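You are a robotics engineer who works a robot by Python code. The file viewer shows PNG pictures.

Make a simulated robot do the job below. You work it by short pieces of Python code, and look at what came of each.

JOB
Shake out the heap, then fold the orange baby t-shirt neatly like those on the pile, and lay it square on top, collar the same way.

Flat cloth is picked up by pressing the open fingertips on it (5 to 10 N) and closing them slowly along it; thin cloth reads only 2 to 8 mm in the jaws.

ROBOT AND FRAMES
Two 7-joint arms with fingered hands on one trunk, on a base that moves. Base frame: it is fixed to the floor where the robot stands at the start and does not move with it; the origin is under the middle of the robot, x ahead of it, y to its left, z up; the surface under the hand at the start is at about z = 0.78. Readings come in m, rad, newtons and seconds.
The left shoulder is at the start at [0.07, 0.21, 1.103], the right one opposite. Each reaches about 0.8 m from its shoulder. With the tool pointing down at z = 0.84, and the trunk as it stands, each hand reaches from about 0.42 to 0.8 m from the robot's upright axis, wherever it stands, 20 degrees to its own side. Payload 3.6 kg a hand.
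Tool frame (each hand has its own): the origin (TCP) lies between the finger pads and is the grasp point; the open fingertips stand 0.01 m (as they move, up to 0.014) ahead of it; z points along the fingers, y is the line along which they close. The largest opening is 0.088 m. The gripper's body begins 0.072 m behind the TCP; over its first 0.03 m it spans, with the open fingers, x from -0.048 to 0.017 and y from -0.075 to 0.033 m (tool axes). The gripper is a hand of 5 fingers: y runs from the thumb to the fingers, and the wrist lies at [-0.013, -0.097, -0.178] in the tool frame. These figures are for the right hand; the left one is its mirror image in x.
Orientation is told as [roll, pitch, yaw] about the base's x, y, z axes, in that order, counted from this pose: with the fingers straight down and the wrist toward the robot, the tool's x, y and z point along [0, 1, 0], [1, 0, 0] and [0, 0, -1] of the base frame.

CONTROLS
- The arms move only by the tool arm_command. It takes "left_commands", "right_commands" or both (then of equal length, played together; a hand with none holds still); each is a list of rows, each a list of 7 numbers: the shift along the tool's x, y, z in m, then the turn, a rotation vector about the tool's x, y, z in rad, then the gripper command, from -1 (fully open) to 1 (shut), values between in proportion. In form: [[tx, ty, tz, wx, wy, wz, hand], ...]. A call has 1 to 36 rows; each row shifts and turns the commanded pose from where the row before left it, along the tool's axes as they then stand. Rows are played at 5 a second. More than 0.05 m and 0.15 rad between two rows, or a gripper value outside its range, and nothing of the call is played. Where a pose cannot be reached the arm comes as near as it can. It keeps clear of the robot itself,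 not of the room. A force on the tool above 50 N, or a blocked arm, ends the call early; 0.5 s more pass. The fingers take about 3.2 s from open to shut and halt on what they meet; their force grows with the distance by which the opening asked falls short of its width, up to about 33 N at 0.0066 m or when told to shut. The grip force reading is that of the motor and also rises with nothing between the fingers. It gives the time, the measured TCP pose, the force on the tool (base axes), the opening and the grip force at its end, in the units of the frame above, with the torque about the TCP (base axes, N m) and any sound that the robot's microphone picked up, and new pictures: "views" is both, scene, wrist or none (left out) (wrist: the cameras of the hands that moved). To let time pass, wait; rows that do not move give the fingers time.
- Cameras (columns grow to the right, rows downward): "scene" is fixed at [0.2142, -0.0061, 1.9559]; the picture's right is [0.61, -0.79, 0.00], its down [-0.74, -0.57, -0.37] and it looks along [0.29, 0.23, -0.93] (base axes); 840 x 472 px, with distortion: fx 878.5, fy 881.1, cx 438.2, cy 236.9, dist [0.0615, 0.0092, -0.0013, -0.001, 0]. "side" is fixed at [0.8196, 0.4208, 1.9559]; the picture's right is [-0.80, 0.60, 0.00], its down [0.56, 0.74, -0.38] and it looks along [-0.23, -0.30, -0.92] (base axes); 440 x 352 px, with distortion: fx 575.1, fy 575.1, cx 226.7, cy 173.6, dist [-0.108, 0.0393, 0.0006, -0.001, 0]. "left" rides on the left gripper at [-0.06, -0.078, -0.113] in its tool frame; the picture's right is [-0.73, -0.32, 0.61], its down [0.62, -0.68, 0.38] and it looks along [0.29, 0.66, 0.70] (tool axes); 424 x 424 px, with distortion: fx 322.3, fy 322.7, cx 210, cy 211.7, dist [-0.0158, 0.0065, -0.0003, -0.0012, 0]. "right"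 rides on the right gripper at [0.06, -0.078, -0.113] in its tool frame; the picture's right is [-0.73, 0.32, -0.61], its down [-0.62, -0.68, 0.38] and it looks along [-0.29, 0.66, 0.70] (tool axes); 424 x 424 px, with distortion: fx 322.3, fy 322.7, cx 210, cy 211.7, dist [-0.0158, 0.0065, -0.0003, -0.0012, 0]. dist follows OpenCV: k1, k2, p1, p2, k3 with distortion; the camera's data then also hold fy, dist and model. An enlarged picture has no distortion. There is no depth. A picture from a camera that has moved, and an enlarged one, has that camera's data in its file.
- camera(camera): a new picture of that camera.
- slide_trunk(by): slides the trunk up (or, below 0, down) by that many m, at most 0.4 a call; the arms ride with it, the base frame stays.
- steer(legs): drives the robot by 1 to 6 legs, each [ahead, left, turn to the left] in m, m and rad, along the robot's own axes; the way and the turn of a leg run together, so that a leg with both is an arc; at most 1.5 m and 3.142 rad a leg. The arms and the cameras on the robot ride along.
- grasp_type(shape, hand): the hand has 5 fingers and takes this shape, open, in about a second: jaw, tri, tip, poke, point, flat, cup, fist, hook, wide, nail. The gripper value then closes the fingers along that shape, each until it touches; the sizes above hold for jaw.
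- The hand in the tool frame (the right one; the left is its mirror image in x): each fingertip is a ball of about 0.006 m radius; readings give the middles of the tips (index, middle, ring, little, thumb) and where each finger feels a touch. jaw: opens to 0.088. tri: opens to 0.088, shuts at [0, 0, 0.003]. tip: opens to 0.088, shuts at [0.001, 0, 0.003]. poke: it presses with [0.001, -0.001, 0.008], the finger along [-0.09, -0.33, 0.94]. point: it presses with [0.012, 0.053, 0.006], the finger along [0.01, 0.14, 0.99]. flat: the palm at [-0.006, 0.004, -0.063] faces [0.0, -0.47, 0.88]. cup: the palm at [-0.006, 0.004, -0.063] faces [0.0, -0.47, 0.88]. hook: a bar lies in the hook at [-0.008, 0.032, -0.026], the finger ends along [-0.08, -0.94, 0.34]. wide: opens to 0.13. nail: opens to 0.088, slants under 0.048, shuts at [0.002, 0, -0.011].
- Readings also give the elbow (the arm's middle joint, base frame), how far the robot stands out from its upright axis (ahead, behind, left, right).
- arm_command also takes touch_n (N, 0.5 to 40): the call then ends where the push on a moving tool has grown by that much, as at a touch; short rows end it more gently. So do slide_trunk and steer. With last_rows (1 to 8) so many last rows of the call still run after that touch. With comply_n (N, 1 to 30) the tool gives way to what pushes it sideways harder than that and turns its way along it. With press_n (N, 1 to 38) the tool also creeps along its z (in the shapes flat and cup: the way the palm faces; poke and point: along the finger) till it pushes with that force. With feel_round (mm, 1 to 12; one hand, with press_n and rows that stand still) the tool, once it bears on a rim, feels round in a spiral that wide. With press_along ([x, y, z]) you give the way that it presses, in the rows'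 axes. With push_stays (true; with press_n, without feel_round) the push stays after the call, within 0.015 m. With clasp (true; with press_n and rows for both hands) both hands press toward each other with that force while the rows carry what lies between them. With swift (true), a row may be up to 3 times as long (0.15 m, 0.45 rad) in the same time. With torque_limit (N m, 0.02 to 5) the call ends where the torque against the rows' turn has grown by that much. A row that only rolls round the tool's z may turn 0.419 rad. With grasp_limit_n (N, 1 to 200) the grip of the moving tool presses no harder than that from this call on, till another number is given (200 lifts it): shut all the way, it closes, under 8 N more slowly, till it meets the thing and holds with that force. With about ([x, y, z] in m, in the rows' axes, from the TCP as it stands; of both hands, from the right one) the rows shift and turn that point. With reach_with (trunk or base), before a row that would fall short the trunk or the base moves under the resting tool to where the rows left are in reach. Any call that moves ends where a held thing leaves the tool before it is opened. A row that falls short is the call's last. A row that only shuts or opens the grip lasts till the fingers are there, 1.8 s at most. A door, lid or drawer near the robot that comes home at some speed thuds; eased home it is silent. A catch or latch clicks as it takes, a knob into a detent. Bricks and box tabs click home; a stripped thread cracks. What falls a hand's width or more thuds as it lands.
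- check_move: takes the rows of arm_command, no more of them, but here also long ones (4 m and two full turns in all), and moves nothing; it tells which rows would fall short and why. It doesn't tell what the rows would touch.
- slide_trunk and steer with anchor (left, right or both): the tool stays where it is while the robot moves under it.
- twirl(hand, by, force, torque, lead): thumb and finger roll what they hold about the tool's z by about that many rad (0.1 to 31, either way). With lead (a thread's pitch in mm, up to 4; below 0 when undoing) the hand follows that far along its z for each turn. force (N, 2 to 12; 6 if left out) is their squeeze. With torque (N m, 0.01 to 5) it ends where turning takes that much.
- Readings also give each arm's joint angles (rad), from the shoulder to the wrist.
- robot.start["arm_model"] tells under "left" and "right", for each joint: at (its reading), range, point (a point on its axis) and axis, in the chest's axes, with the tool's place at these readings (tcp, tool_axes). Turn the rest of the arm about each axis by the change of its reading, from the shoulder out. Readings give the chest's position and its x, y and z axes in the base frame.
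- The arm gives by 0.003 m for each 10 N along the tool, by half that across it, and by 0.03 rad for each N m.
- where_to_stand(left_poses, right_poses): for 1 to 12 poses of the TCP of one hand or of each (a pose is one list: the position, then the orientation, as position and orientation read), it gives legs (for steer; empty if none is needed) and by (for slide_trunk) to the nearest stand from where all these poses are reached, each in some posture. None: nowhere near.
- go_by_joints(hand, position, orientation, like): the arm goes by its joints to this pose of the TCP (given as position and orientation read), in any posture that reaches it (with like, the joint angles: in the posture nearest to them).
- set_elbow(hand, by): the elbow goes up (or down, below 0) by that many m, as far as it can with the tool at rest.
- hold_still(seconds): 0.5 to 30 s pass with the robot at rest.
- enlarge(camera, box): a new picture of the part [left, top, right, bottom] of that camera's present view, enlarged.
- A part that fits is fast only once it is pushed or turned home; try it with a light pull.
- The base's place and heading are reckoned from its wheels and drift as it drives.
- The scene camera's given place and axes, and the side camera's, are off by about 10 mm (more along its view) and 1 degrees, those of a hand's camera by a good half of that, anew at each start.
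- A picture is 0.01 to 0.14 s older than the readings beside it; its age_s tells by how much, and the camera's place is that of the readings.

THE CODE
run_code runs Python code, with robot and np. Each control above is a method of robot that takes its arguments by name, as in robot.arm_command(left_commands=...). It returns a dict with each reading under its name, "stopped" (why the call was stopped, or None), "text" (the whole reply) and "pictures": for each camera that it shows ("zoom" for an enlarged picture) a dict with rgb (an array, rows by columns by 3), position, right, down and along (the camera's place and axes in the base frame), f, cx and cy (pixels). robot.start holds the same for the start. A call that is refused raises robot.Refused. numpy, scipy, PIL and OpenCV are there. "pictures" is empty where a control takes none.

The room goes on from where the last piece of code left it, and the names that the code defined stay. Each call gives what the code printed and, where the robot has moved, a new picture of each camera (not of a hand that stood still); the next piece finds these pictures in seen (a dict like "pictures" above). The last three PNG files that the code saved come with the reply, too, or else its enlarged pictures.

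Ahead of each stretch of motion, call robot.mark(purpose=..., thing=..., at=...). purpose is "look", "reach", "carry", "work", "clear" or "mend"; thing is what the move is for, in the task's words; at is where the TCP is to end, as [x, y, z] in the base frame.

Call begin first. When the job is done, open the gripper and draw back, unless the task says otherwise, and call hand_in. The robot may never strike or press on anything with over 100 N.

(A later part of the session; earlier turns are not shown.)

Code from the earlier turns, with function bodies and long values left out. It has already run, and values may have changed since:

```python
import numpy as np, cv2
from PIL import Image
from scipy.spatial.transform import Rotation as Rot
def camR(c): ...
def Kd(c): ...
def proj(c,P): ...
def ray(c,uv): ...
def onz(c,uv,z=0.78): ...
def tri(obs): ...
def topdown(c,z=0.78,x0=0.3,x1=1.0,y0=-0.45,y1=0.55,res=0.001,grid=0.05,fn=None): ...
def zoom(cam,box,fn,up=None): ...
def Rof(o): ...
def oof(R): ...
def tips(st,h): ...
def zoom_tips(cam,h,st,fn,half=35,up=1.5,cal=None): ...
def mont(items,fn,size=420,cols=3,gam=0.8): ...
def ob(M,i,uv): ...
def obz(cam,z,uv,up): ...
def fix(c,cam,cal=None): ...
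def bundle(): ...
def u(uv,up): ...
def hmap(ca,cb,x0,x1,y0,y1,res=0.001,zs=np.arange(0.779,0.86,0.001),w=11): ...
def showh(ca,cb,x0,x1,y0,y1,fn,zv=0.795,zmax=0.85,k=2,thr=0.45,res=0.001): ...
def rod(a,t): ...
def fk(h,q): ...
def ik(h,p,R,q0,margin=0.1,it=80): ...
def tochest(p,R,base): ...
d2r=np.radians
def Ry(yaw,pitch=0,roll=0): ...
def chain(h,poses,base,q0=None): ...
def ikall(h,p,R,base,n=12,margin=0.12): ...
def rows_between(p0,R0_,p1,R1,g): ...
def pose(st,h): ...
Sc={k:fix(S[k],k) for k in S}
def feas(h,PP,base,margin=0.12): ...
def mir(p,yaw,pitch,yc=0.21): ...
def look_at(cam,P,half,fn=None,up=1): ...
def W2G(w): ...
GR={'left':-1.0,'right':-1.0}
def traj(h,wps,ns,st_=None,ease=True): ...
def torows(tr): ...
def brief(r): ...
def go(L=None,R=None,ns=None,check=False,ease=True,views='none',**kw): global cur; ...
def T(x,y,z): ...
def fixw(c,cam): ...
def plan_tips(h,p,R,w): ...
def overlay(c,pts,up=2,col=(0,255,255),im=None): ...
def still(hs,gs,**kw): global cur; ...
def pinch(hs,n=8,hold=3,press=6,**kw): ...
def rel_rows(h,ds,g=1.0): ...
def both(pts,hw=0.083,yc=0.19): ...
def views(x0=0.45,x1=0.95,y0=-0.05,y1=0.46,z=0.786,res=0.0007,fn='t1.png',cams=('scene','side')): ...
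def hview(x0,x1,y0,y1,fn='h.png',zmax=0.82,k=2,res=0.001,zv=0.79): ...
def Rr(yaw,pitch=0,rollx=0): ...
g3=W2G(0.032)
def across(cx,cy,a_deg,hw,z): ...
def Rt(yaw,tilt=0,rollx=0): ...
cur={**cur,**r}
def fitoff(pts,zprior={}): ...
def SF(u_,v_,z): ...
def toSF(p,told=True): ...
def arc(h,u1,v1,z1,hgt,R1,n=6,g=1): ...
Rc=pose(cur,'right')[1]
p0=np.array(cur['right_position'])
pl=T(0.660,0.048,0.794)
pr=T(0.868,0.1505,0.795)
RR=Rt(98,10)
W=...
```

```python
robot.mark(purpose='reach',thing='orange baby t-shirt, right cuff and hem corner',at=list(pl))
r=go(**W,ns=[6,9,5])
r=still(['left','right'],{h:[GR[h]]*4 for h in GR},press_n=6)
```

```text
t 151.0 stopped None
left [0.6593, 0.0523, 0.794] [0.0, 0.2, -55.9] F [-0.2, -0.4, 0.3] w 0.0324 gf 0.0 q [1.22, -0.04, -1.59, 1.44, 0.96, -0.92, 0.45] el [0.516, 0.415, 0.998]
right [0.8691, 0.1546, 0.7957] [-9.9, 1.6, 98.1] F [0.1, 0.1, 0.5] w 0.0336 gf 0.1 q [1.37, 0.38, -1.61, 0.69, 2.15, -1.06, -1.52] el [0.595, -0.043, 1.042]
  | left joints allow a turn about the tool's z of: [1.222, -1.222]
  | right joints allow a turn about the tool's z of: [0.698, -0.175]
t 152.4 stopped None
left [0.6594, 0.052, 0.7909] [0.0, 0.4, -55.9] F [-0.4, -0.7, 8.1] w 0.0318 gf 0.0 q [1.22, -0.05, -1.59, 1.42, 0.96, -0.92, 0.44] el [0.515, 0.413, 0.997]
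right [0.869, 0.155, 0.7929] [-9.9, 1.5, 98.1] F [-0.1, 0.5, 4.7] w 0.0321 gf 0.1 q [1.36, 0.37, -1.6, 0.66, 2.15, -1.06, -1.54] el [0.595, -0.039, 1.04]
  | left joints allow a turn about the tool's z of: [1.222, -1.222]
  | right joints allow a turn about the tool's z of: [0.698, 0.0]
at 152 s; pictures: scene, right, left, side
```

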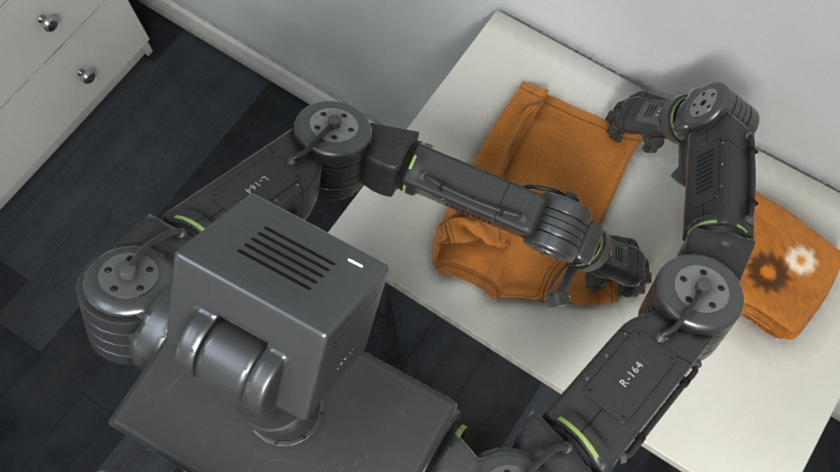

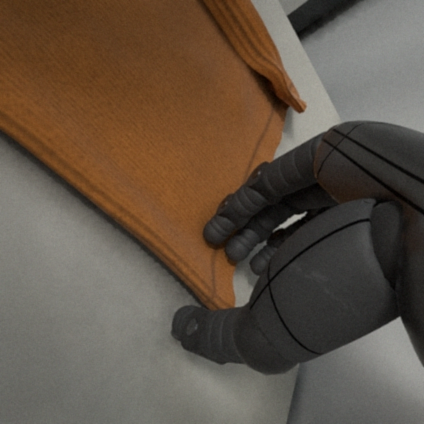

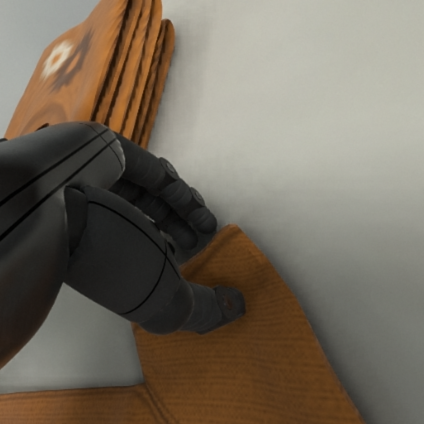

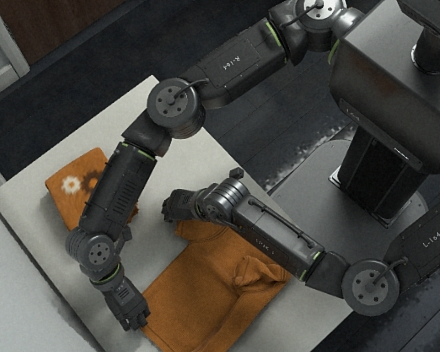

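```python
robot.mark(purpose='work',thing='orange baby t-shirt, fold the right side in',at=list(SF(-0.04,0.01,0.81)))
r=pinch(['left','right'],n=7,hold=2); print(r['left_fingertips'],r['right_fingertips'])
cs=views(y0=-0.02,y1=0.47,res=0.0006)
```

```text
t 157.5 stopped None
left [0.6594, 0.0524, 0.79] [0.0, -0.1, -55.9] F [0.7, 0.2, 6.7] w 0.0024 gf 32.5 q [1.21, -0.05, -1.59, 1.42, 0.96, -0.91, 0.44] el [0.515, 0.414, 0.995]
right [0.87, 0.1554, 0.7925] [-10.0, 1.5, 98.1] F [0.4, 0.0, 7.6] w 0.0015 gf 33.0 q [1.36, 0.36, -1.6, 0.64, 2.15, -1.07, -1.55] el [0.595, -0.037, 1.039]
  | left_touch: [[-0.0063, 0.0092, 0.0095], -, -, -, -]
  | left joints allow a turn about the tool's z of: [1.222, -1.222]
  | right joints allow a turn about the tool's z of: [0.698, -0.175]
[[-0.0068, 0.0074, 0.0045], [0.0059, 0.0062, 0.0027], [0.0231, 0.0017, 0.0002], [0.0359, 0.0034, -0.01], [-0.0022, -0.0004, -0.0017]] [[0.0058, 0.0089, 0.0048], [-0.0077, 0.0028, 0.0012], [-0.0226, 0.0015, 0.0004], [-0.0355, 0.0028, -0.0098], [0.0018, -0.0011, -0.0006]]
at 158 s; pictures: scene, right, left, side, t1.png
```

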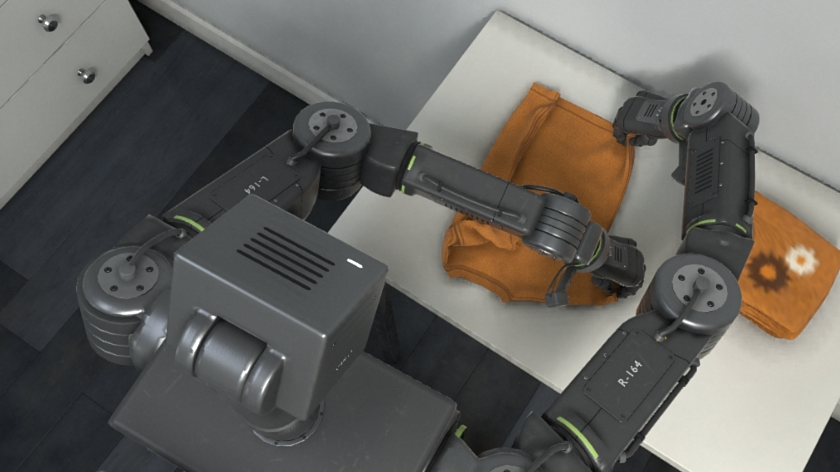

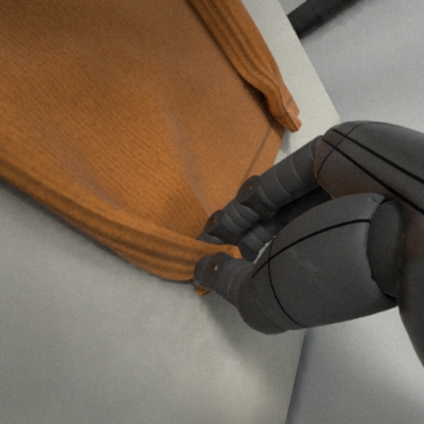

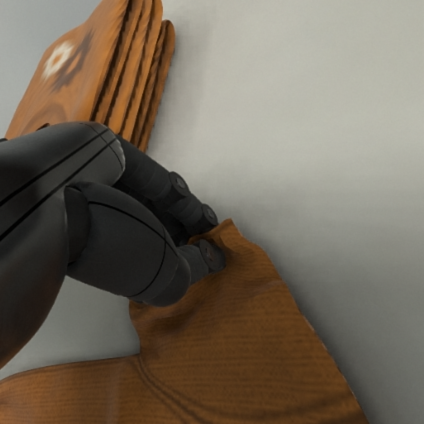

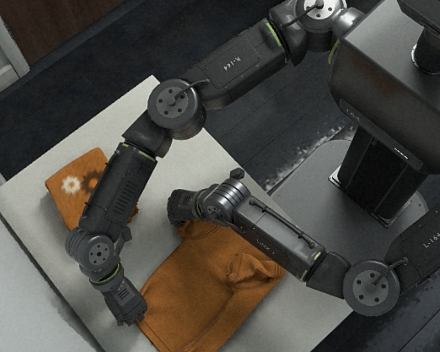

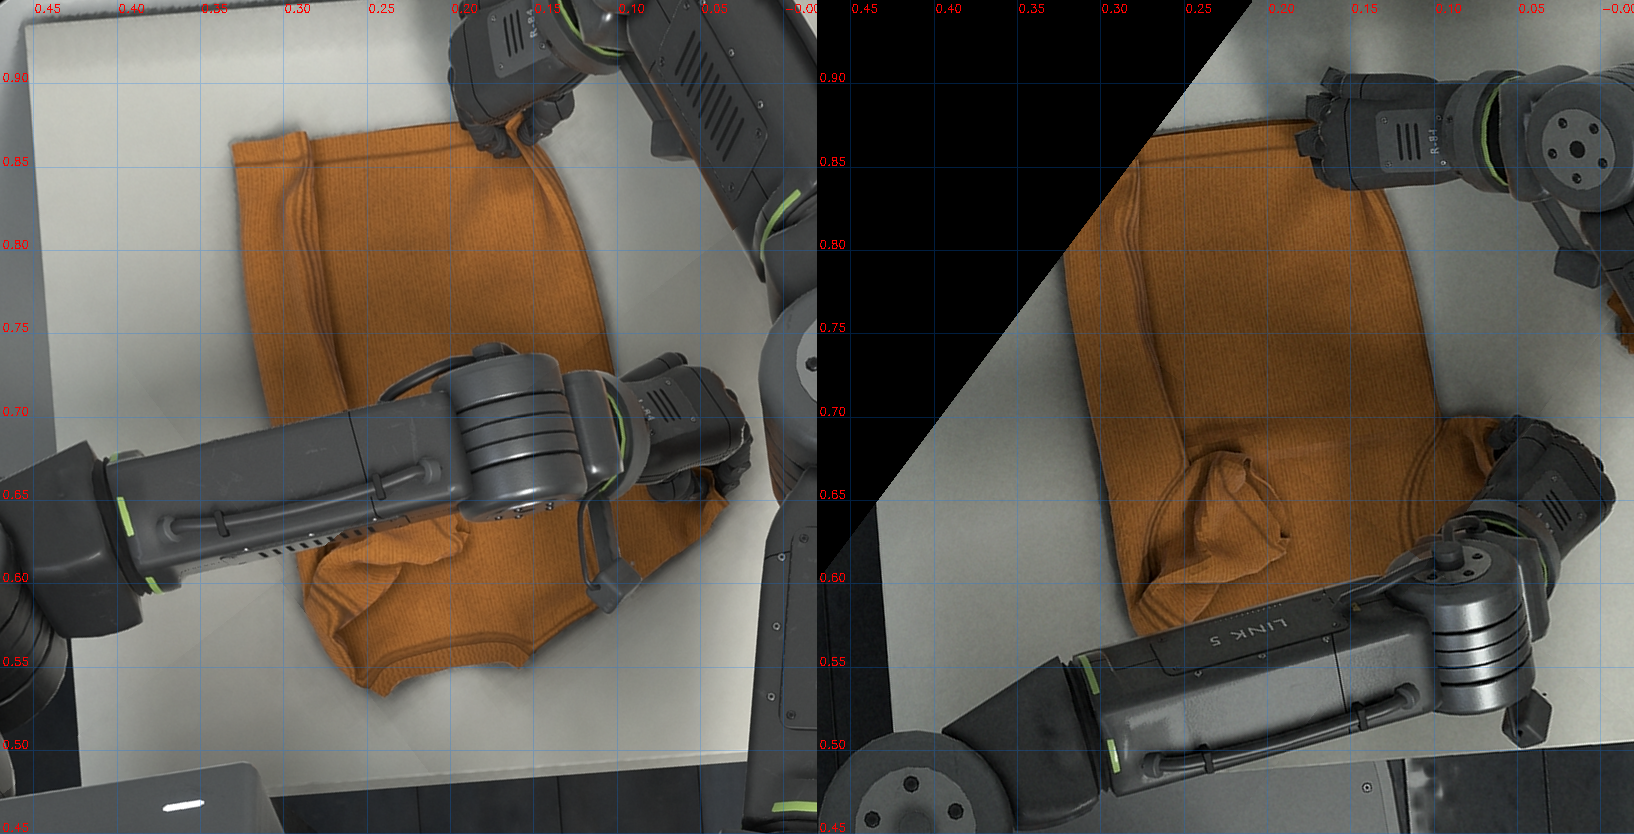

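```python
O=np.array([0.673,0.227]); AX=d2r(9.3)
ul,vl=toSF(cur['left_position']); ur,vr=toSF(cur['right_position']); print(ul,vl,ur,vr)
W=dict(L=[(SF(ul,-0.158,0.815),Ry(-62),1),(SF(ul,-0.12,0.842),Ry(-72),1),(SF(ul,-0.078,0.853),Ry(-82),1),(SF(ul,-0.03,0.838),Ry(-93),1),(SF(ul,0.013,0.815),Ry(-100),1)],
       R=[(SF(ur,-0.103,0.806),Rt(98,11),1),(SF(ur,-0.092,0.817),Rt(98,12),1),(SF(ur,-0.078,0.821),Rt(98,13),1),(SF(ur,-0.062,0.815),Rt(98,14),1),(SF(ur,-0.049,0.803),Rt(98,14),1)])
go(**W,ns=[3,3,3,4,5],check=True)
```

```text
-0.04231600095641361 -0.17425199012653142 0.18216100649250622 -0.10663961606099812
left max step [0.017 0.061]
right max step [0.006 0.006]
every row is in reach
left fingertips at the last pose, as now bent (base frame): [[0.621, 0.231, 0.808], [0.633, 0.23, 0.809], [0.652, 0.231, 0.812], [0.664, 0.228, 0.822], [0.627, 0.238, 0.813]]
right fingertips at the last pose, as now bent (base frame): [[0.854, 0.22, 0.794], [0.868, 0.217, 0.799], [0.883, 0.216, 0.805], [0.893, 0.219, 0.818], [0.859, 0.211, 0.799]]
at 158 s; pictures: scene, side
```

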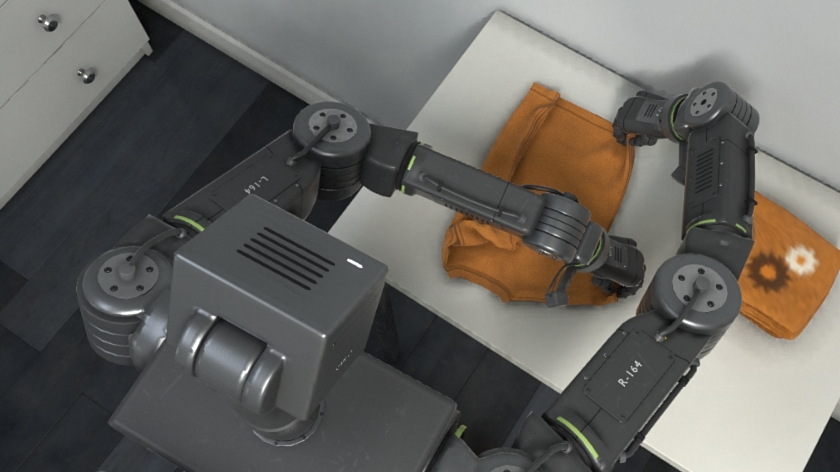

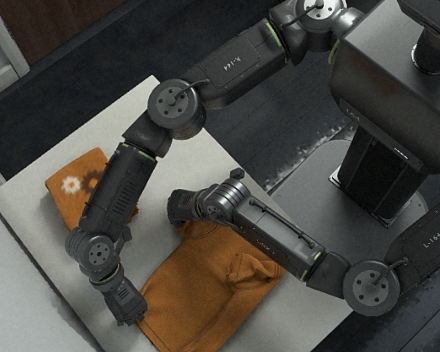

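```python
r=go(**W,ns=[3,3,3,4,5])
cs=views(y0=-0.02,y1=0.47,res=0.0006)
```

```text
t 161.9 stopped None
left [0.6295, 0.2377, 0.8128] [-0.3, 0.1, -100.0] F [0.2, -0.5, 0.5] w 0.0018 gf 33.3 q [1.21, 0.45, -1.44, 1.64, 1.71, -1.11, -0.86] el [0.476, 0.56, 1.004]
right [0.8609, 0.2126, 0.8002] [-14.0, 2.1, 97.5] F [-0.7, 0.3, 0.9] w 0.0015 gf 32.7 q [1.38, 0.35, -1.62, 0.83, 2.04, -0.91, -1.36] el [0.596, -0.033, 1.043]
  | left joints allow a turn about the tool's z of: [1.222, -3.491]
  | right joints allow a turn about the tool's z of: [0.524, -0.175]
at 163 s; pictures: scene, right, left, side, t1.png
```

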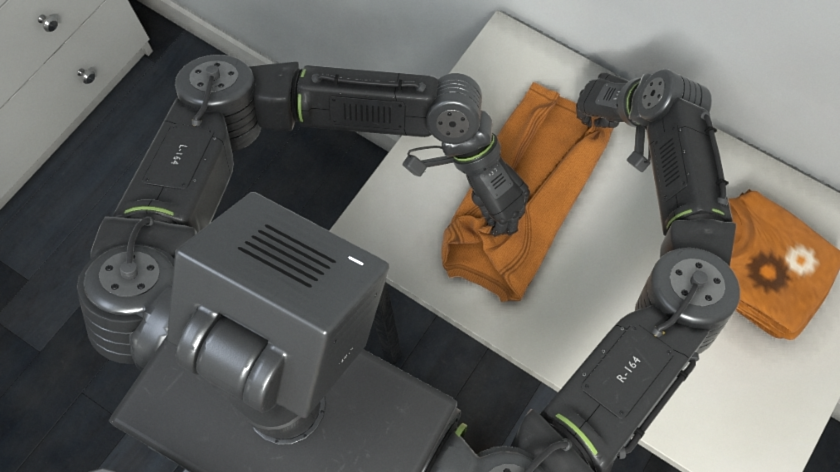

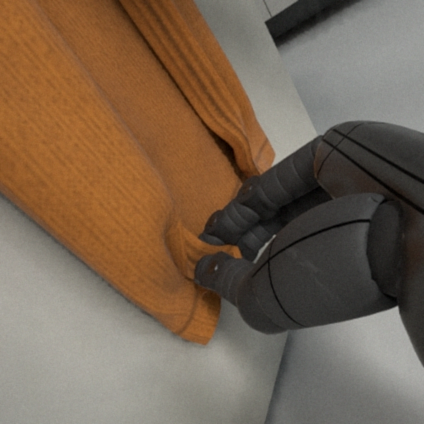

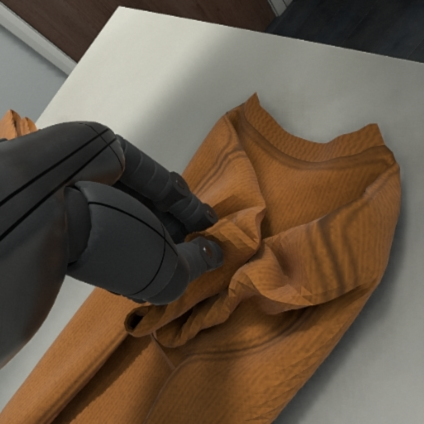

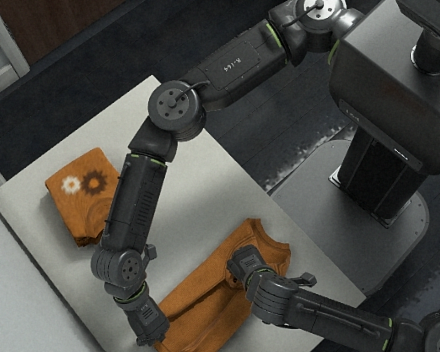

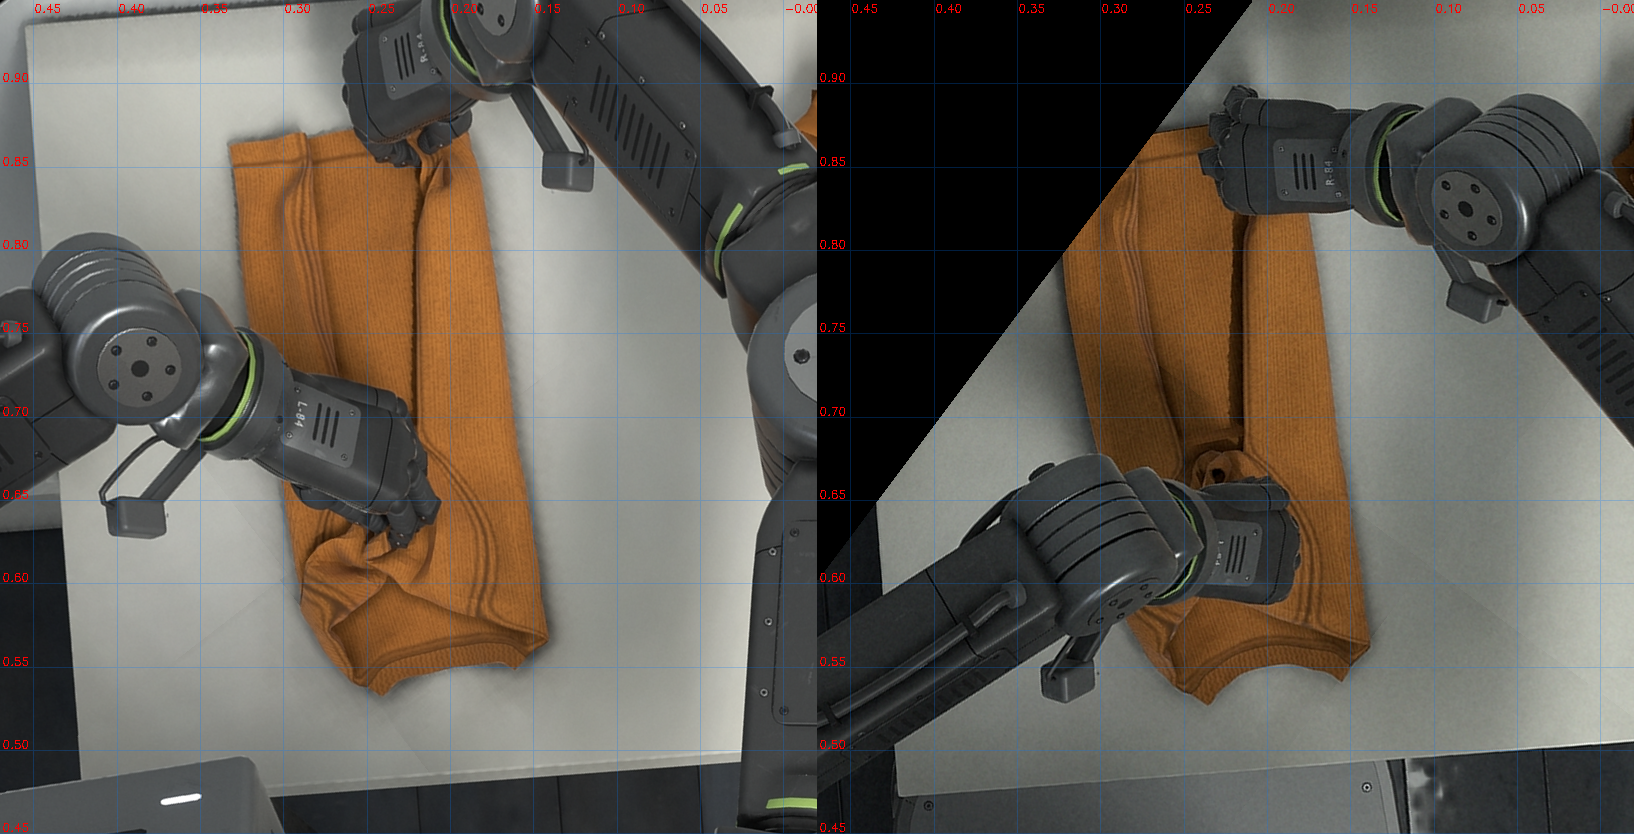

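```python
ul,vl=toSF(cur['left_position']); ur,vr=toSF(cur['right_position'])
RLc=pose(cur,'left')[1]; RRc=pose(cur,'right')[1]
robot.mark(purpose='work',thing='orange baby t-shirt, lay the right sleeve smooth',at=list(SF(ul,0.029,0.815)))
r=go(L=[(SF(ul+0.001,0.02,0.824),RLc,1),(SF(ul+0.002,0.029,0.815),RLc,1)],ns=[3,3])
robot.mark(purpose='clear',thing='orange baby t-shirt, right fold',at=list(SF(0.05,0.10,0.88)))
ul,vl=toSF(cur['left_position'])
W=dict(L=[(SF(ul,vl+0.001,0.815),RLc,W2G(0.012)),(SF(ul,vl+0.010,0.816),RLc,g3),(SF(ul,vl+0.026,0.824),RLc,g3),(SF(ul+0.09,vl+0.09,0.89),Rt(-85,3),g3)],
       R=[(SF(ur,vr+0.002,0.802),RRc,W2G(0.012)),(SF(ur,vr+0.014,0.801),RRc,g3),(SF(ur,vr+0.032,0.805),RRc,g3),(SF(ur-0.005,vr-0.03,0.88),RRc,g3)])
W['R'].insert(3,(SF(ur,vr+0.03,0.84),RRc,g3)); W['L'].insert(3,(SF(ul+0.01,vl+0.04,0.858),RLc,g3))
go(**W,ns=[4,4,3,3,5],check=True)
r=go(**W,ns=[4,4,3,3,5])
cs=views(y0=-0.02,y1=0.47,res=0.0006)
```

```text
t 164.7 stopped None
left [0.6288, 0.2537, 0.8151] [-0.3, 0.1, -100.0] F [-0.1, -0.8, 0.9] w 0.0018 gf 33.0 q [1.2, 0.49, -1.42, 1.66, 1.73, -1.13, -0.88] el [0.469, 0.572, 1.004]
right [0.8609, 0.2127, 0.8003] [-14.0, 2.1, 97.5] F [-0.5, 0.3, 0.8] w 0.0015 gf 32.8 q [1.38, 0.35, -1.62, 0.83, 2.04, -0.91, -1.36] el [0.596, -0.033, 1.043]
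  | left joints allow a turn about the tool's z of: [1.222, -3.665]
left max step [0.025 0.071]
right max step [0.018 0.   ]
every row is in reach
left fingertips at the last pose, as now bent (base frame): [[0.697, 0.347, 0.886], [0.709, 0.349, 0.887], [0.726, 0.357, 0.891], [0.738, 0.356, 0.902], [0.701, 0.354, 0.891]]
right fingertips at the last pose, as now bent (base frame): [[0.854, 0.189, 0.874], [0.868, 0.186, 0.879], [0.883, 0.185, 0.885], [0.893, 0.188, 0.898], [0.859, 0.181, 0.879]]
t 169.6 stopped None
left [0.7033, 0.3569, 0.8906] [3.1, -0.4, -85.2] F [-0.2, -0.8, 0.1] w 0.0312 gf 0.1 q [1.31, 0.65, -1.3, 1.53, 1.82, -1.19, -0.9] el [0.45, 0.613, 1.047]
right [0.8608, 0.1823, 0.8799] [-14.0, 2.1, 97.6] F [-0.1, 0.8, 0.6] w 0.03 gf 0.1 q [1.52, 0.48, -1.63, 1.0, 2.05, -1.0, -1.27] el [0.595, -0.073, 1.089]
  | left joints allow a turn about the tool's z of: [0.698, -3.316]
  | right joints allow a turn about the tool's z of: [0.524, -0.349]
at 170 s; pictures: scene, right, left, side, t1.png
```

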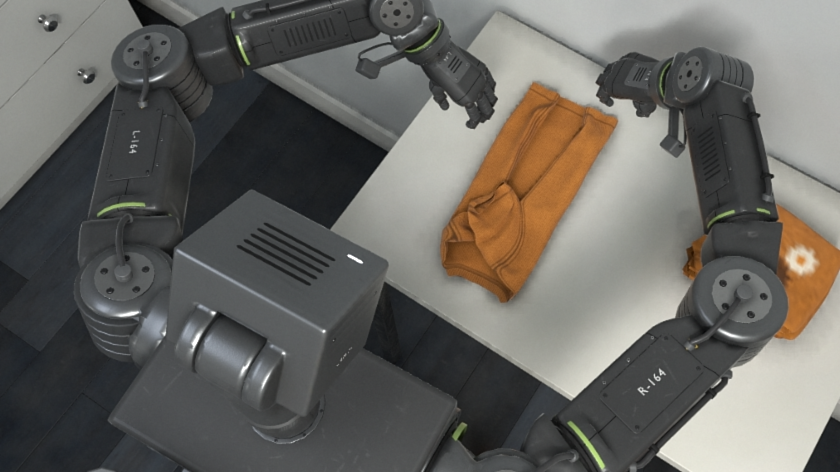

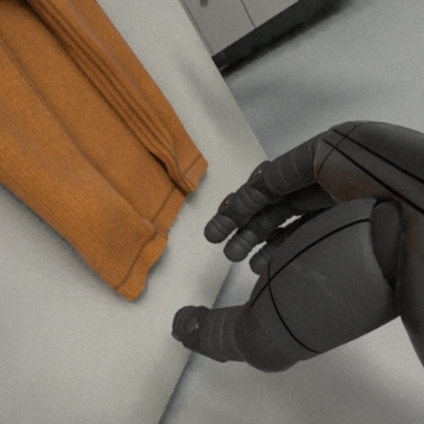

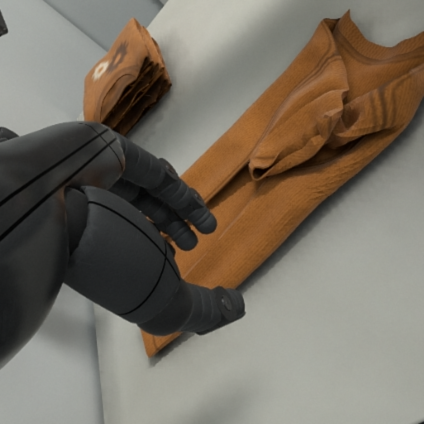

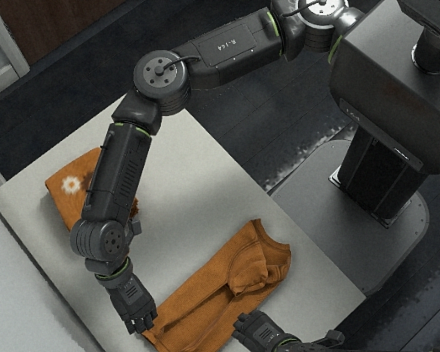

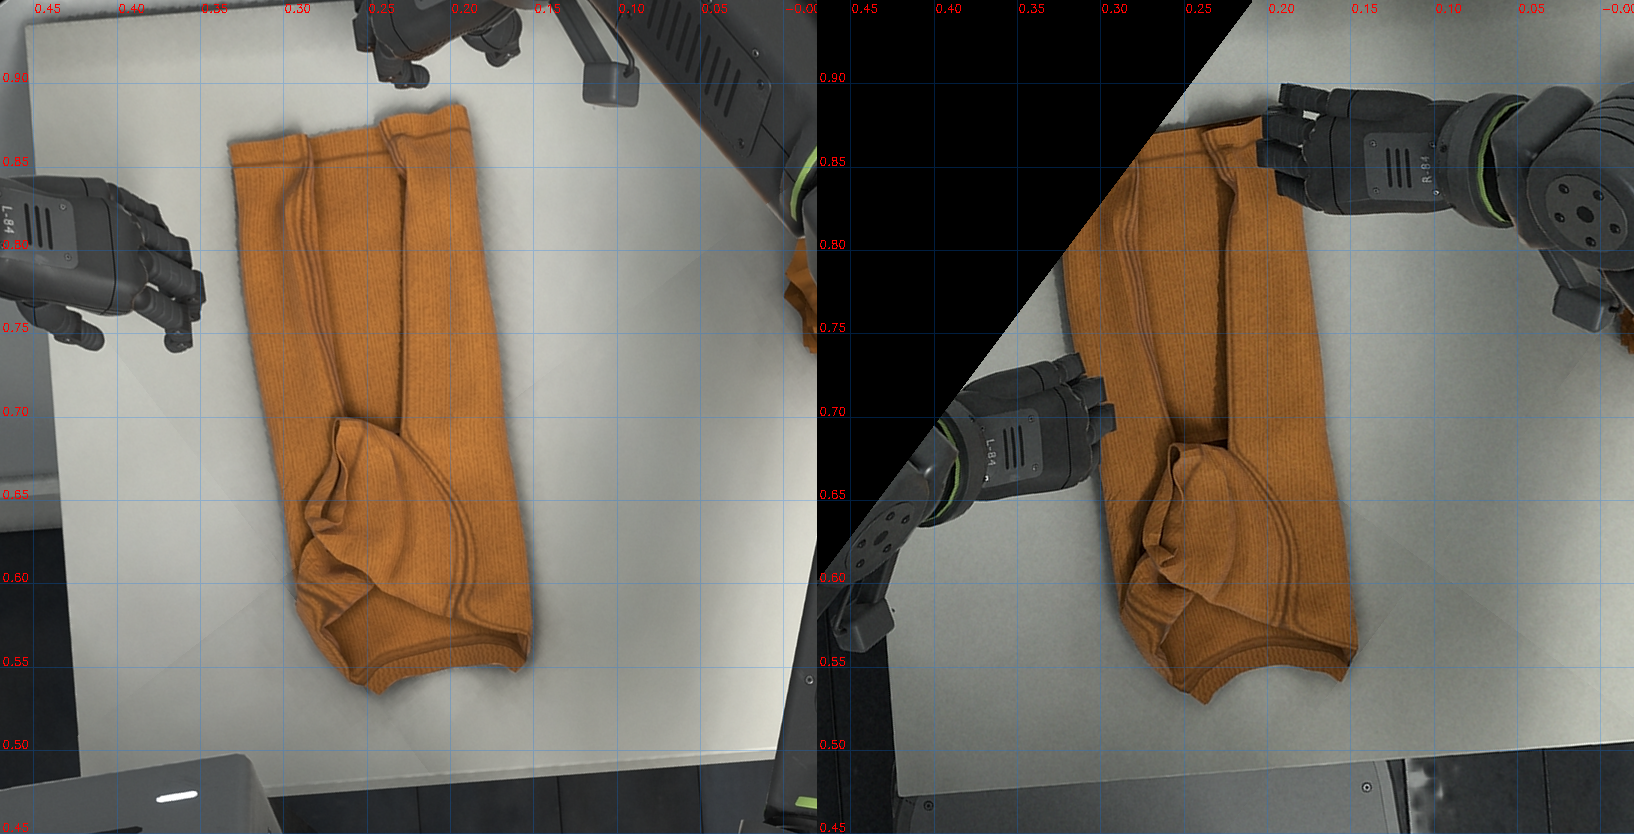

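```python
a=topdown(Sc['side'],z=0.838,x0=0.68,x1=0.93,y0=-0.23,y1=0.04,res=0.0005)
zz=fix(robot.enlarge(camera='scene',box=[670,170,840,350])['pictures']['zoom'],'scene')
b=topdown(Sc['scene'],z=0.838,x0=0.68,x1=0.93,y0=-0.23,y1=0.04,res=0.0005)
Image.fromarray(np.hstack([a,b])).save('t2.png')
def Rs(h,yaw,pitch=0,out=0):
    s=1 if h=='right' else -1
    return Ry(yaw,pitch)@Rot.from_euler('y',d2r(s*out)).as_matrix()
print(np.round(Rs('right',0,0,10)[:,2],2),np.round(Rs('left',0,0,10)[:,2],2))
def seq(h,yaw,out,x):
    return [([x,-0.19,1.02],Rs(h,yaw,0,out)),([x,-0.10,0.93],Rs(h,yaw,0,out)),([x,-0.02,0.865],Rs(h,yaw,0,out))]
import itertools
for base in [(0.2,-0.1,0.2,1.25),(0.24,-0.1,0.2,1.3),(0.24,-0.2,0.25,1.3),(0.24,-0.2,0.25,1.38),(0.22,-0.3,0.4,1.3),(0.27,-0.05,0.2,1.3),(0.27,0.0,0.0,1.25),(0.27,-0.05,0.0,1.2)]:
    print(base,'L60',feas('left',seq('left',60,15,0.75),base),'L75',feas('left',seq('left',75,20,0.75),base),'R95',feas('right',seq('right',95,0,0.86),base),'| L-90',feas('left',seq('left',-90,10,0.75),base),'R90',feas('right',seq('right',90,-10,0.86),base))
```

```text
[ 0.    0.17 -0.98] [ 0.   -0.17 -0.98]
(0.2, -0.1, 0.2, 1.25) L60 [60, 6, 0] L75 [84, 31, 0] R95 [0, 0, 29] | L-90 [15, 0, 6] R90 [0, 0, 0]
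(0.24, -0.1, 0.2, 1.3) L60 [60, 7, 0] L75 [84, 37, 19] R95 [0, 0, 15] | L-90 [0, 0, 0] R90 [0, 0, 0]
(0.24, -0.2, 0.25, 1.3) L60 [7, 0, 0] L75 [33, 19, 4] R95 [0, 0, 37] | L-90 [0, 0, 2] R90 [0, 0, 10]
(0.24, -0.2, 0.25, 1.38) L60 [11, 0, 0] L75 [38, 9, 0] R95 [0, 17, 70] | L-90 [0, 5, 35] R90 [0, 0, 45]
(0.22, -0.3, 0.4, 1.3) L60 [0, 0, 0] L75 [2, 0, 0] R95 [0, 12, 67] | L-90 [8, 26, 55] R90 [0, 0, 41]
(0.27, -0.05, 0.2, 1.3) L60 [92, 39, 0] L75 [118, 70, 37] R95 [0, 0, 0] | L-90 [0, 0, 0] R90 [0, 0, 0]
(0.27, 0.0, 0.0, 1.25) L60 [79, 30, 24] L75 [107, 70, 60] R95 [0, 0, 0] | L-90 [0, 0, 0] R90 [0, 0, 0]
(0.27, -0.05, 0.0, 1.2) L60 [45, 10, 28] L75 [71, 50, 66] R95 [0, 0, 0] | L-90 [0, 0, 0] R90 [0, 0, 0]
at 170 s; pictures: t2.png
```

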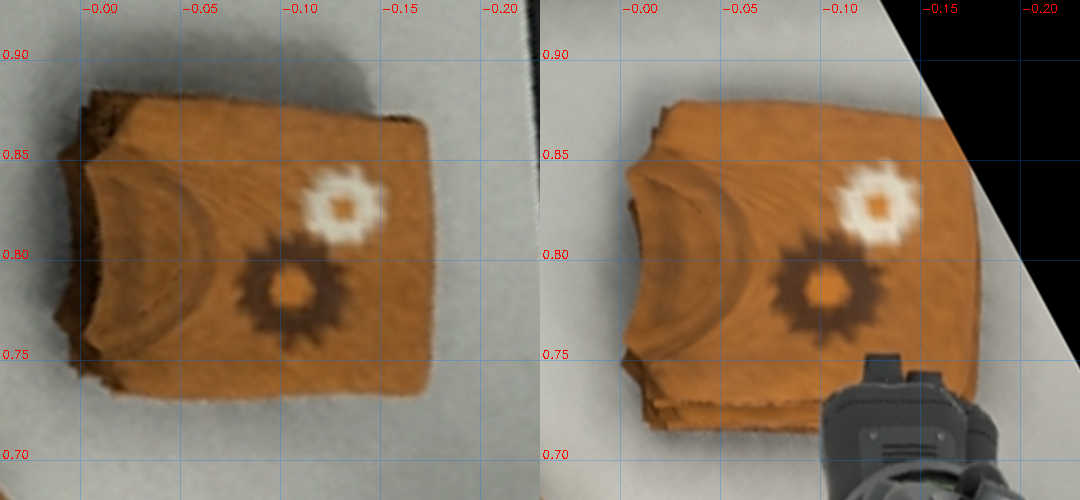

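```python
O=np.array([0.70,0.236]); AX=d2r(8.0)
def two(u_,z,pitch,g,hw=0.05,splay=12,out=10):
    return (SF(u_,hw,z),Rs('left',8-splay,pitch,-out),g),(SF(u_,-hw,z),Rs('right',8+splay,pitch,-out),g)
print('lean of left body',-two(0,0.8,0,1)[0][1][:,2].round(2),'right',-two(0,0.8,0,1)[1][1][:,2].round(2))
pts=[two(0.168,0.84,4,g3),two(0.168,0.795,4,g3),two(0.14,0.83,2,g3),two(0.07,0.89,-3,g3),two(0.01,0.915,-6,g3),two(-0.06,0.88,-10,g3),two(-0.133,0.817,-12,g3)]
go(L=[p[0] for p in pts],R=[p[1] for p in pts],ns=[10,3,3,4,3,4,5],check=True)
base=(0.1917,0.1934,0.167)
for cz in(1.1,1.2,1.26): print(cz,feas('left',[p[0][:2] for p in pts],base+(cz,)),feas('right',[p[1][:2] for p in pts],base+(cz,)))
```

```text
lean of left body [-0.01 -0.17  0.98] right [-0.06  0.16  0.98]
left max step [0.025 0.191]
right max step [0.025 0.183]
every row is in reach
left fingertips at the last pose, as now bent (base frame): [[0.583, 0.264, 0.817], [0.584, 0.278, 0.819], [0.584, 0.292, 0.824], [0.584, 0.303, 0.837], [0.54, 0.273, 0.808]]
right fingertips at the last pose, as now bent (base frame): [[0.595, 0.183, 0.818], [0.599, 0.169, 0.819], [0.603, 0.157, 0.826], [0.606, 0.146, 0.838], [0.555, 0.163, 0.81]]
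1.1 [0, 0, 0, 0, 0, 0, 5] [0, 0, 0, 0, 0, 0, 23]
1.2 [0, 3, 0, 0, 0, 0, 0] [0, 0, 0, 0, 0, 0, 0]
1.26 [8, 25, 0, 0, 0, 0, 0] [0, 4, 0, 0, 0, 0, 0]
at 170 s; pictures: scene, side
```

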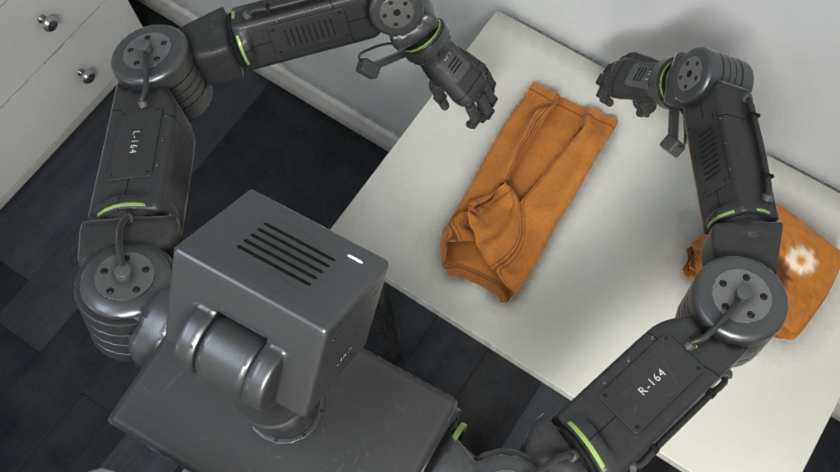

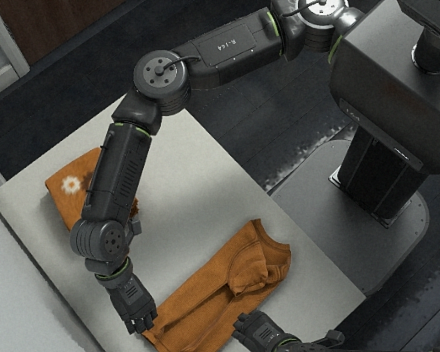

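```python
def blobs(h,p,R):
    s=1 if h=='right' else -1
    B=[((0.0635,-0.086,-0.121),0.024),((0.04,-0.092,-0.145),0.012),((0.0,-0.045,-0.08),0.022),((0.0,0.012,-0.065),0.018),((-0.03,0.012,-0.065),0.018),((-0.013,-0.03,-0.11),0.035),((-0.013,-0.07,-0.145),0.04),((-0.013,-0.097,-0.178),0.045),((-0.013,-0.13,-0.222),0.055),((0.005,0.025,-0.02),0.012),((-0.025,0.025,-0.02),0.012),((0,-0.035,-0.025),0.014)]
    return np.array([np.array(p)+R@(np.array(c)*[s,1,1]) for c,r in B]),np.array([r for c,r in B])
def gap(a,b):
    A,ra=blobs('left',a[0],a[1]); B,rb=blobs('right',b[0],b[1])
    D=np.linalg.norm(A[:,None]-B[None],axis=2)-ra[:,None]-rb[None]; return D.min()
def mingap(L,R,ns):
    return round(min(gap(a,b) for a,b in zip(traj('left',L,ns),traj('right',R,ns))),3)
def two(u_,z,pitch,g,hw=0.05,splay=12,out=10):
    return (SF(u_,hw,z),Rs('left',8-splay,pitch,out),g),(SF(u_,-hw,z),Rs('right',8+splay,pitch,out),g)
pts=[two(0.168,0.835,4,g3),two(0.168,0.796,4,g3),two(0.14,0.83,2,g3),two(0.07,0.89,-2,g3),two(0.01,0.915,-4,g3),two(-0.06,0.88,-6,g3),two(-0.133,0.817,-8,g3)]
print([round(gap(*p),3) for p in pts])
L=[p[0] for p in pts]; R=[p[1] for p in pts]
print(mingap(L[:2],R[:2],[14,4]))
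go(L=L,R=R,ns=[14,3,3,4,3,4,5],check=True)
for cz in(1.1,1.16,1.2): print(cz,feas('left',[p[0][:2] for p in pts],base+(cz,)),feas('right',[p[1][:2] for p in pts],base+(cz,)))
```

```text
[np.float64(0.003), np.float64(0.003), np.float64(0.005), np.float64(0.008), np.float64(0.01), np.float64(0.012), np.float64(0.014)]
0.003
left max step [0.025 0.139]
right max step [0.025 0.138]
every row is in reach
left fingertips at the last pose, as now bent (base frame): [[0.583, 0.263, 0.817], [0.584, 0.277, 0.814], [0.585, 0.291, 0.815], [0.587, 0.306, 0.823], [0.539, 0.272, 0.81]]
right fingertips at the last pose, as now bent (base frame): [[0.594, 0.184, 0.818], [0.599, 0.171, 0.815], [0.604, 0.157, 0.816], [0.61, 0.144, 0.824], [0.554, 0.164, 0.811]]
1.1 [0, 0, 0, 0, 0, 0, 4] [0, 0, 0, 0, 0, 0, 30]
1.16 [0, 0, 0, 0, 0, 0, 0] [0, 0, 0, 0, 0, 0, 0]
1.2 [0, 0, 0, 0, 0, 0, 0] [0, 0, 0, 0, 0, 0, 0]
at 170 s; pictures: scene, side
```

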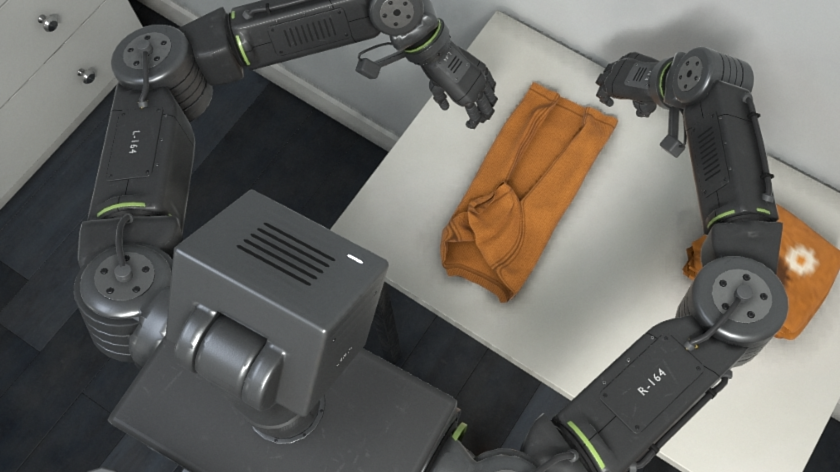

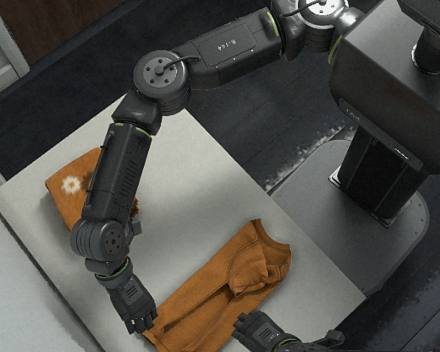

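```python
pts=[two(0.168,0.835,2,g3,0.054,18),two(0.168,0.796,2,g3,0.053,17)]
L=[p[0] for p in pts]; R=[p[1] for p in pts]
print(mingap(L,R,[14,4]))
robot.mark(purpose='reach',thing='orange baby t-shirt, hem of the strip',at=list(L[-1][0]))
r=go(L=L,R=R,ns=[14,4])
r=still(['left','right'],{h:[GR[h]]*5 for h in GR},press_n=6)
```

```text
0.026
t 173.7 stopped None
left [0.8593, 0.3159, 0.7956] [-10.0, 1.9, -9.1] F [-0.5, -0.3, 0.8] w 0.0312 gf 0.0 q [1.32, 0.22, -1.54, 0.92, 1.26, -0.78, 0.51] el [0.512, 0.496, 1.027]
right [0.8738, 0.2104, 0.7958] [10.3, 2.4, 25.1] F [0.2, -0.2, 1.2] w 0.03 gf 0.0 q [1.6, 0.35, -2.12, 1.06, 1.74, -0.49, 0.52] el [0.601, -0.038, 1.095]
  | left joints allow a turn about the tool's z of: [0.524, -1.047]
  | right joints allow a turn about the tool's z of: [1.222, -0.698]
t 175.3 stopped None
left [0.8586, 0.3148, 0.7919] [-10.0, 1.8, -9.1] F [-0.5, -0.1, 4.4] w 0.0318 gf 0.2 q [1.31, 0.21, -1.54, 0.9, 1.26, -0.77, 0.5] el [0.512, 0.494, 1.025]
right [0.8733, 0.2111, 0.792] [10.2, 2.1, 25.0] F [0.6, -0.3, 5.0] w 0.0321 gf 0.0 q [1.59, 0.35, -2.12, 1.05, 1.73, -0.48, 0.52] el [0.601, -0.036, 1.091]
  | left_touch: [-, [0.0131, 0.0203, 0.0086], -, -, -]
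  | right_touch: [-, [-0.0136, 0.0196, 0.009], -, -, -]
  | left joints allow a turn about the tool's z of: [0.524, -1.047]
  | right joints allow a turn about the tool's z of: [1.222, 0.0]
at 175 s; pictures: scene, right, left, side
```

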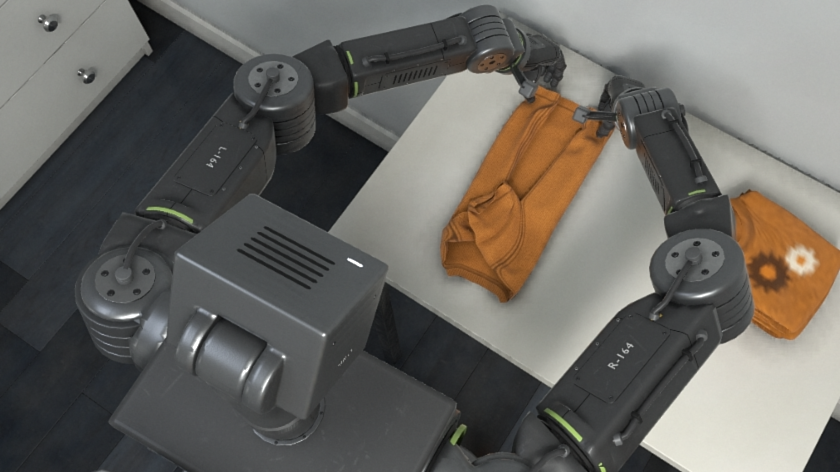

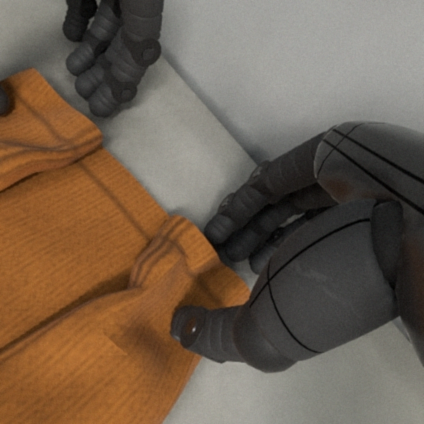

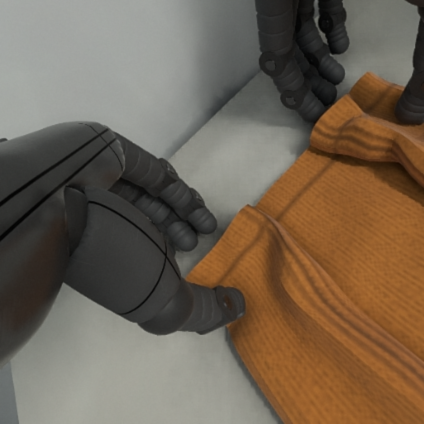

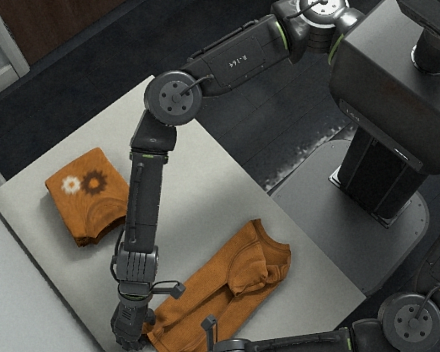

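```python
robot.mark(purpose='work',thing='orange baby t-shirt, fold the hem up to the collar',at=list(SF(-0.133,0.053,0.817)))
r=pinch(['left','right'],n=7,hold=2); print(r['left_fingertips'],r['right_fingertips'])
cs=views(y0=-0.02,y1=0.47,res=0.0006)
```

```text
t 179.1 stopped None
left [0.8598, 0.3145, 0.7901] [-9.9, 1.7, -9.1] F [1.2, -0.5, 6.4] w 0.0018 gf 33.0 q [1.31, 0.2, -1.54, 0.89, 1.26, -0.76, 0.49] el [0.5131, 0.492, 1.024]
right [0.8731, 0.2113, 0.7904] [10.2, 2.0, 25.0] F [1.8, 0.0, 4.1] w 0.003 gf 33.1 q [1.58, 0.35, -2.12, 1.05, 1.72, -0.48, 0.53] el [0.601, -0.036, 1.09]
  | left_touch: [-, -, [0.0259, -0.0003, 0.0067], -, -]
  | right_touch: [-, -, [-0.0266, 0.0008, 0.0065], -, -]
  | left joints allow a turn about the tool's z of: [0.524, -1.047]
  | right joints allow a turn about the tool's z of: [1.222, 0.0]
[[-0.0054, 0.0101, 0.0036], [0.0076, 0.0042, 0.002], [0.0228, 0.0016, -0.0005], [0.0359, 0.0051, -0.0104], [-0.0026, 0.0051, -0.0019]] [[0.0053, 0.0116, 0.0046], [-0.0086, 0.0052, 0.0025], [-0.0225, 0.0021, -0.0005], [-0.0351, 0.0041, -0.0104], [0.0002, 0.0002, -0.0014]]
at 180 s; pictures: scene, right, left, side, t1.png
```

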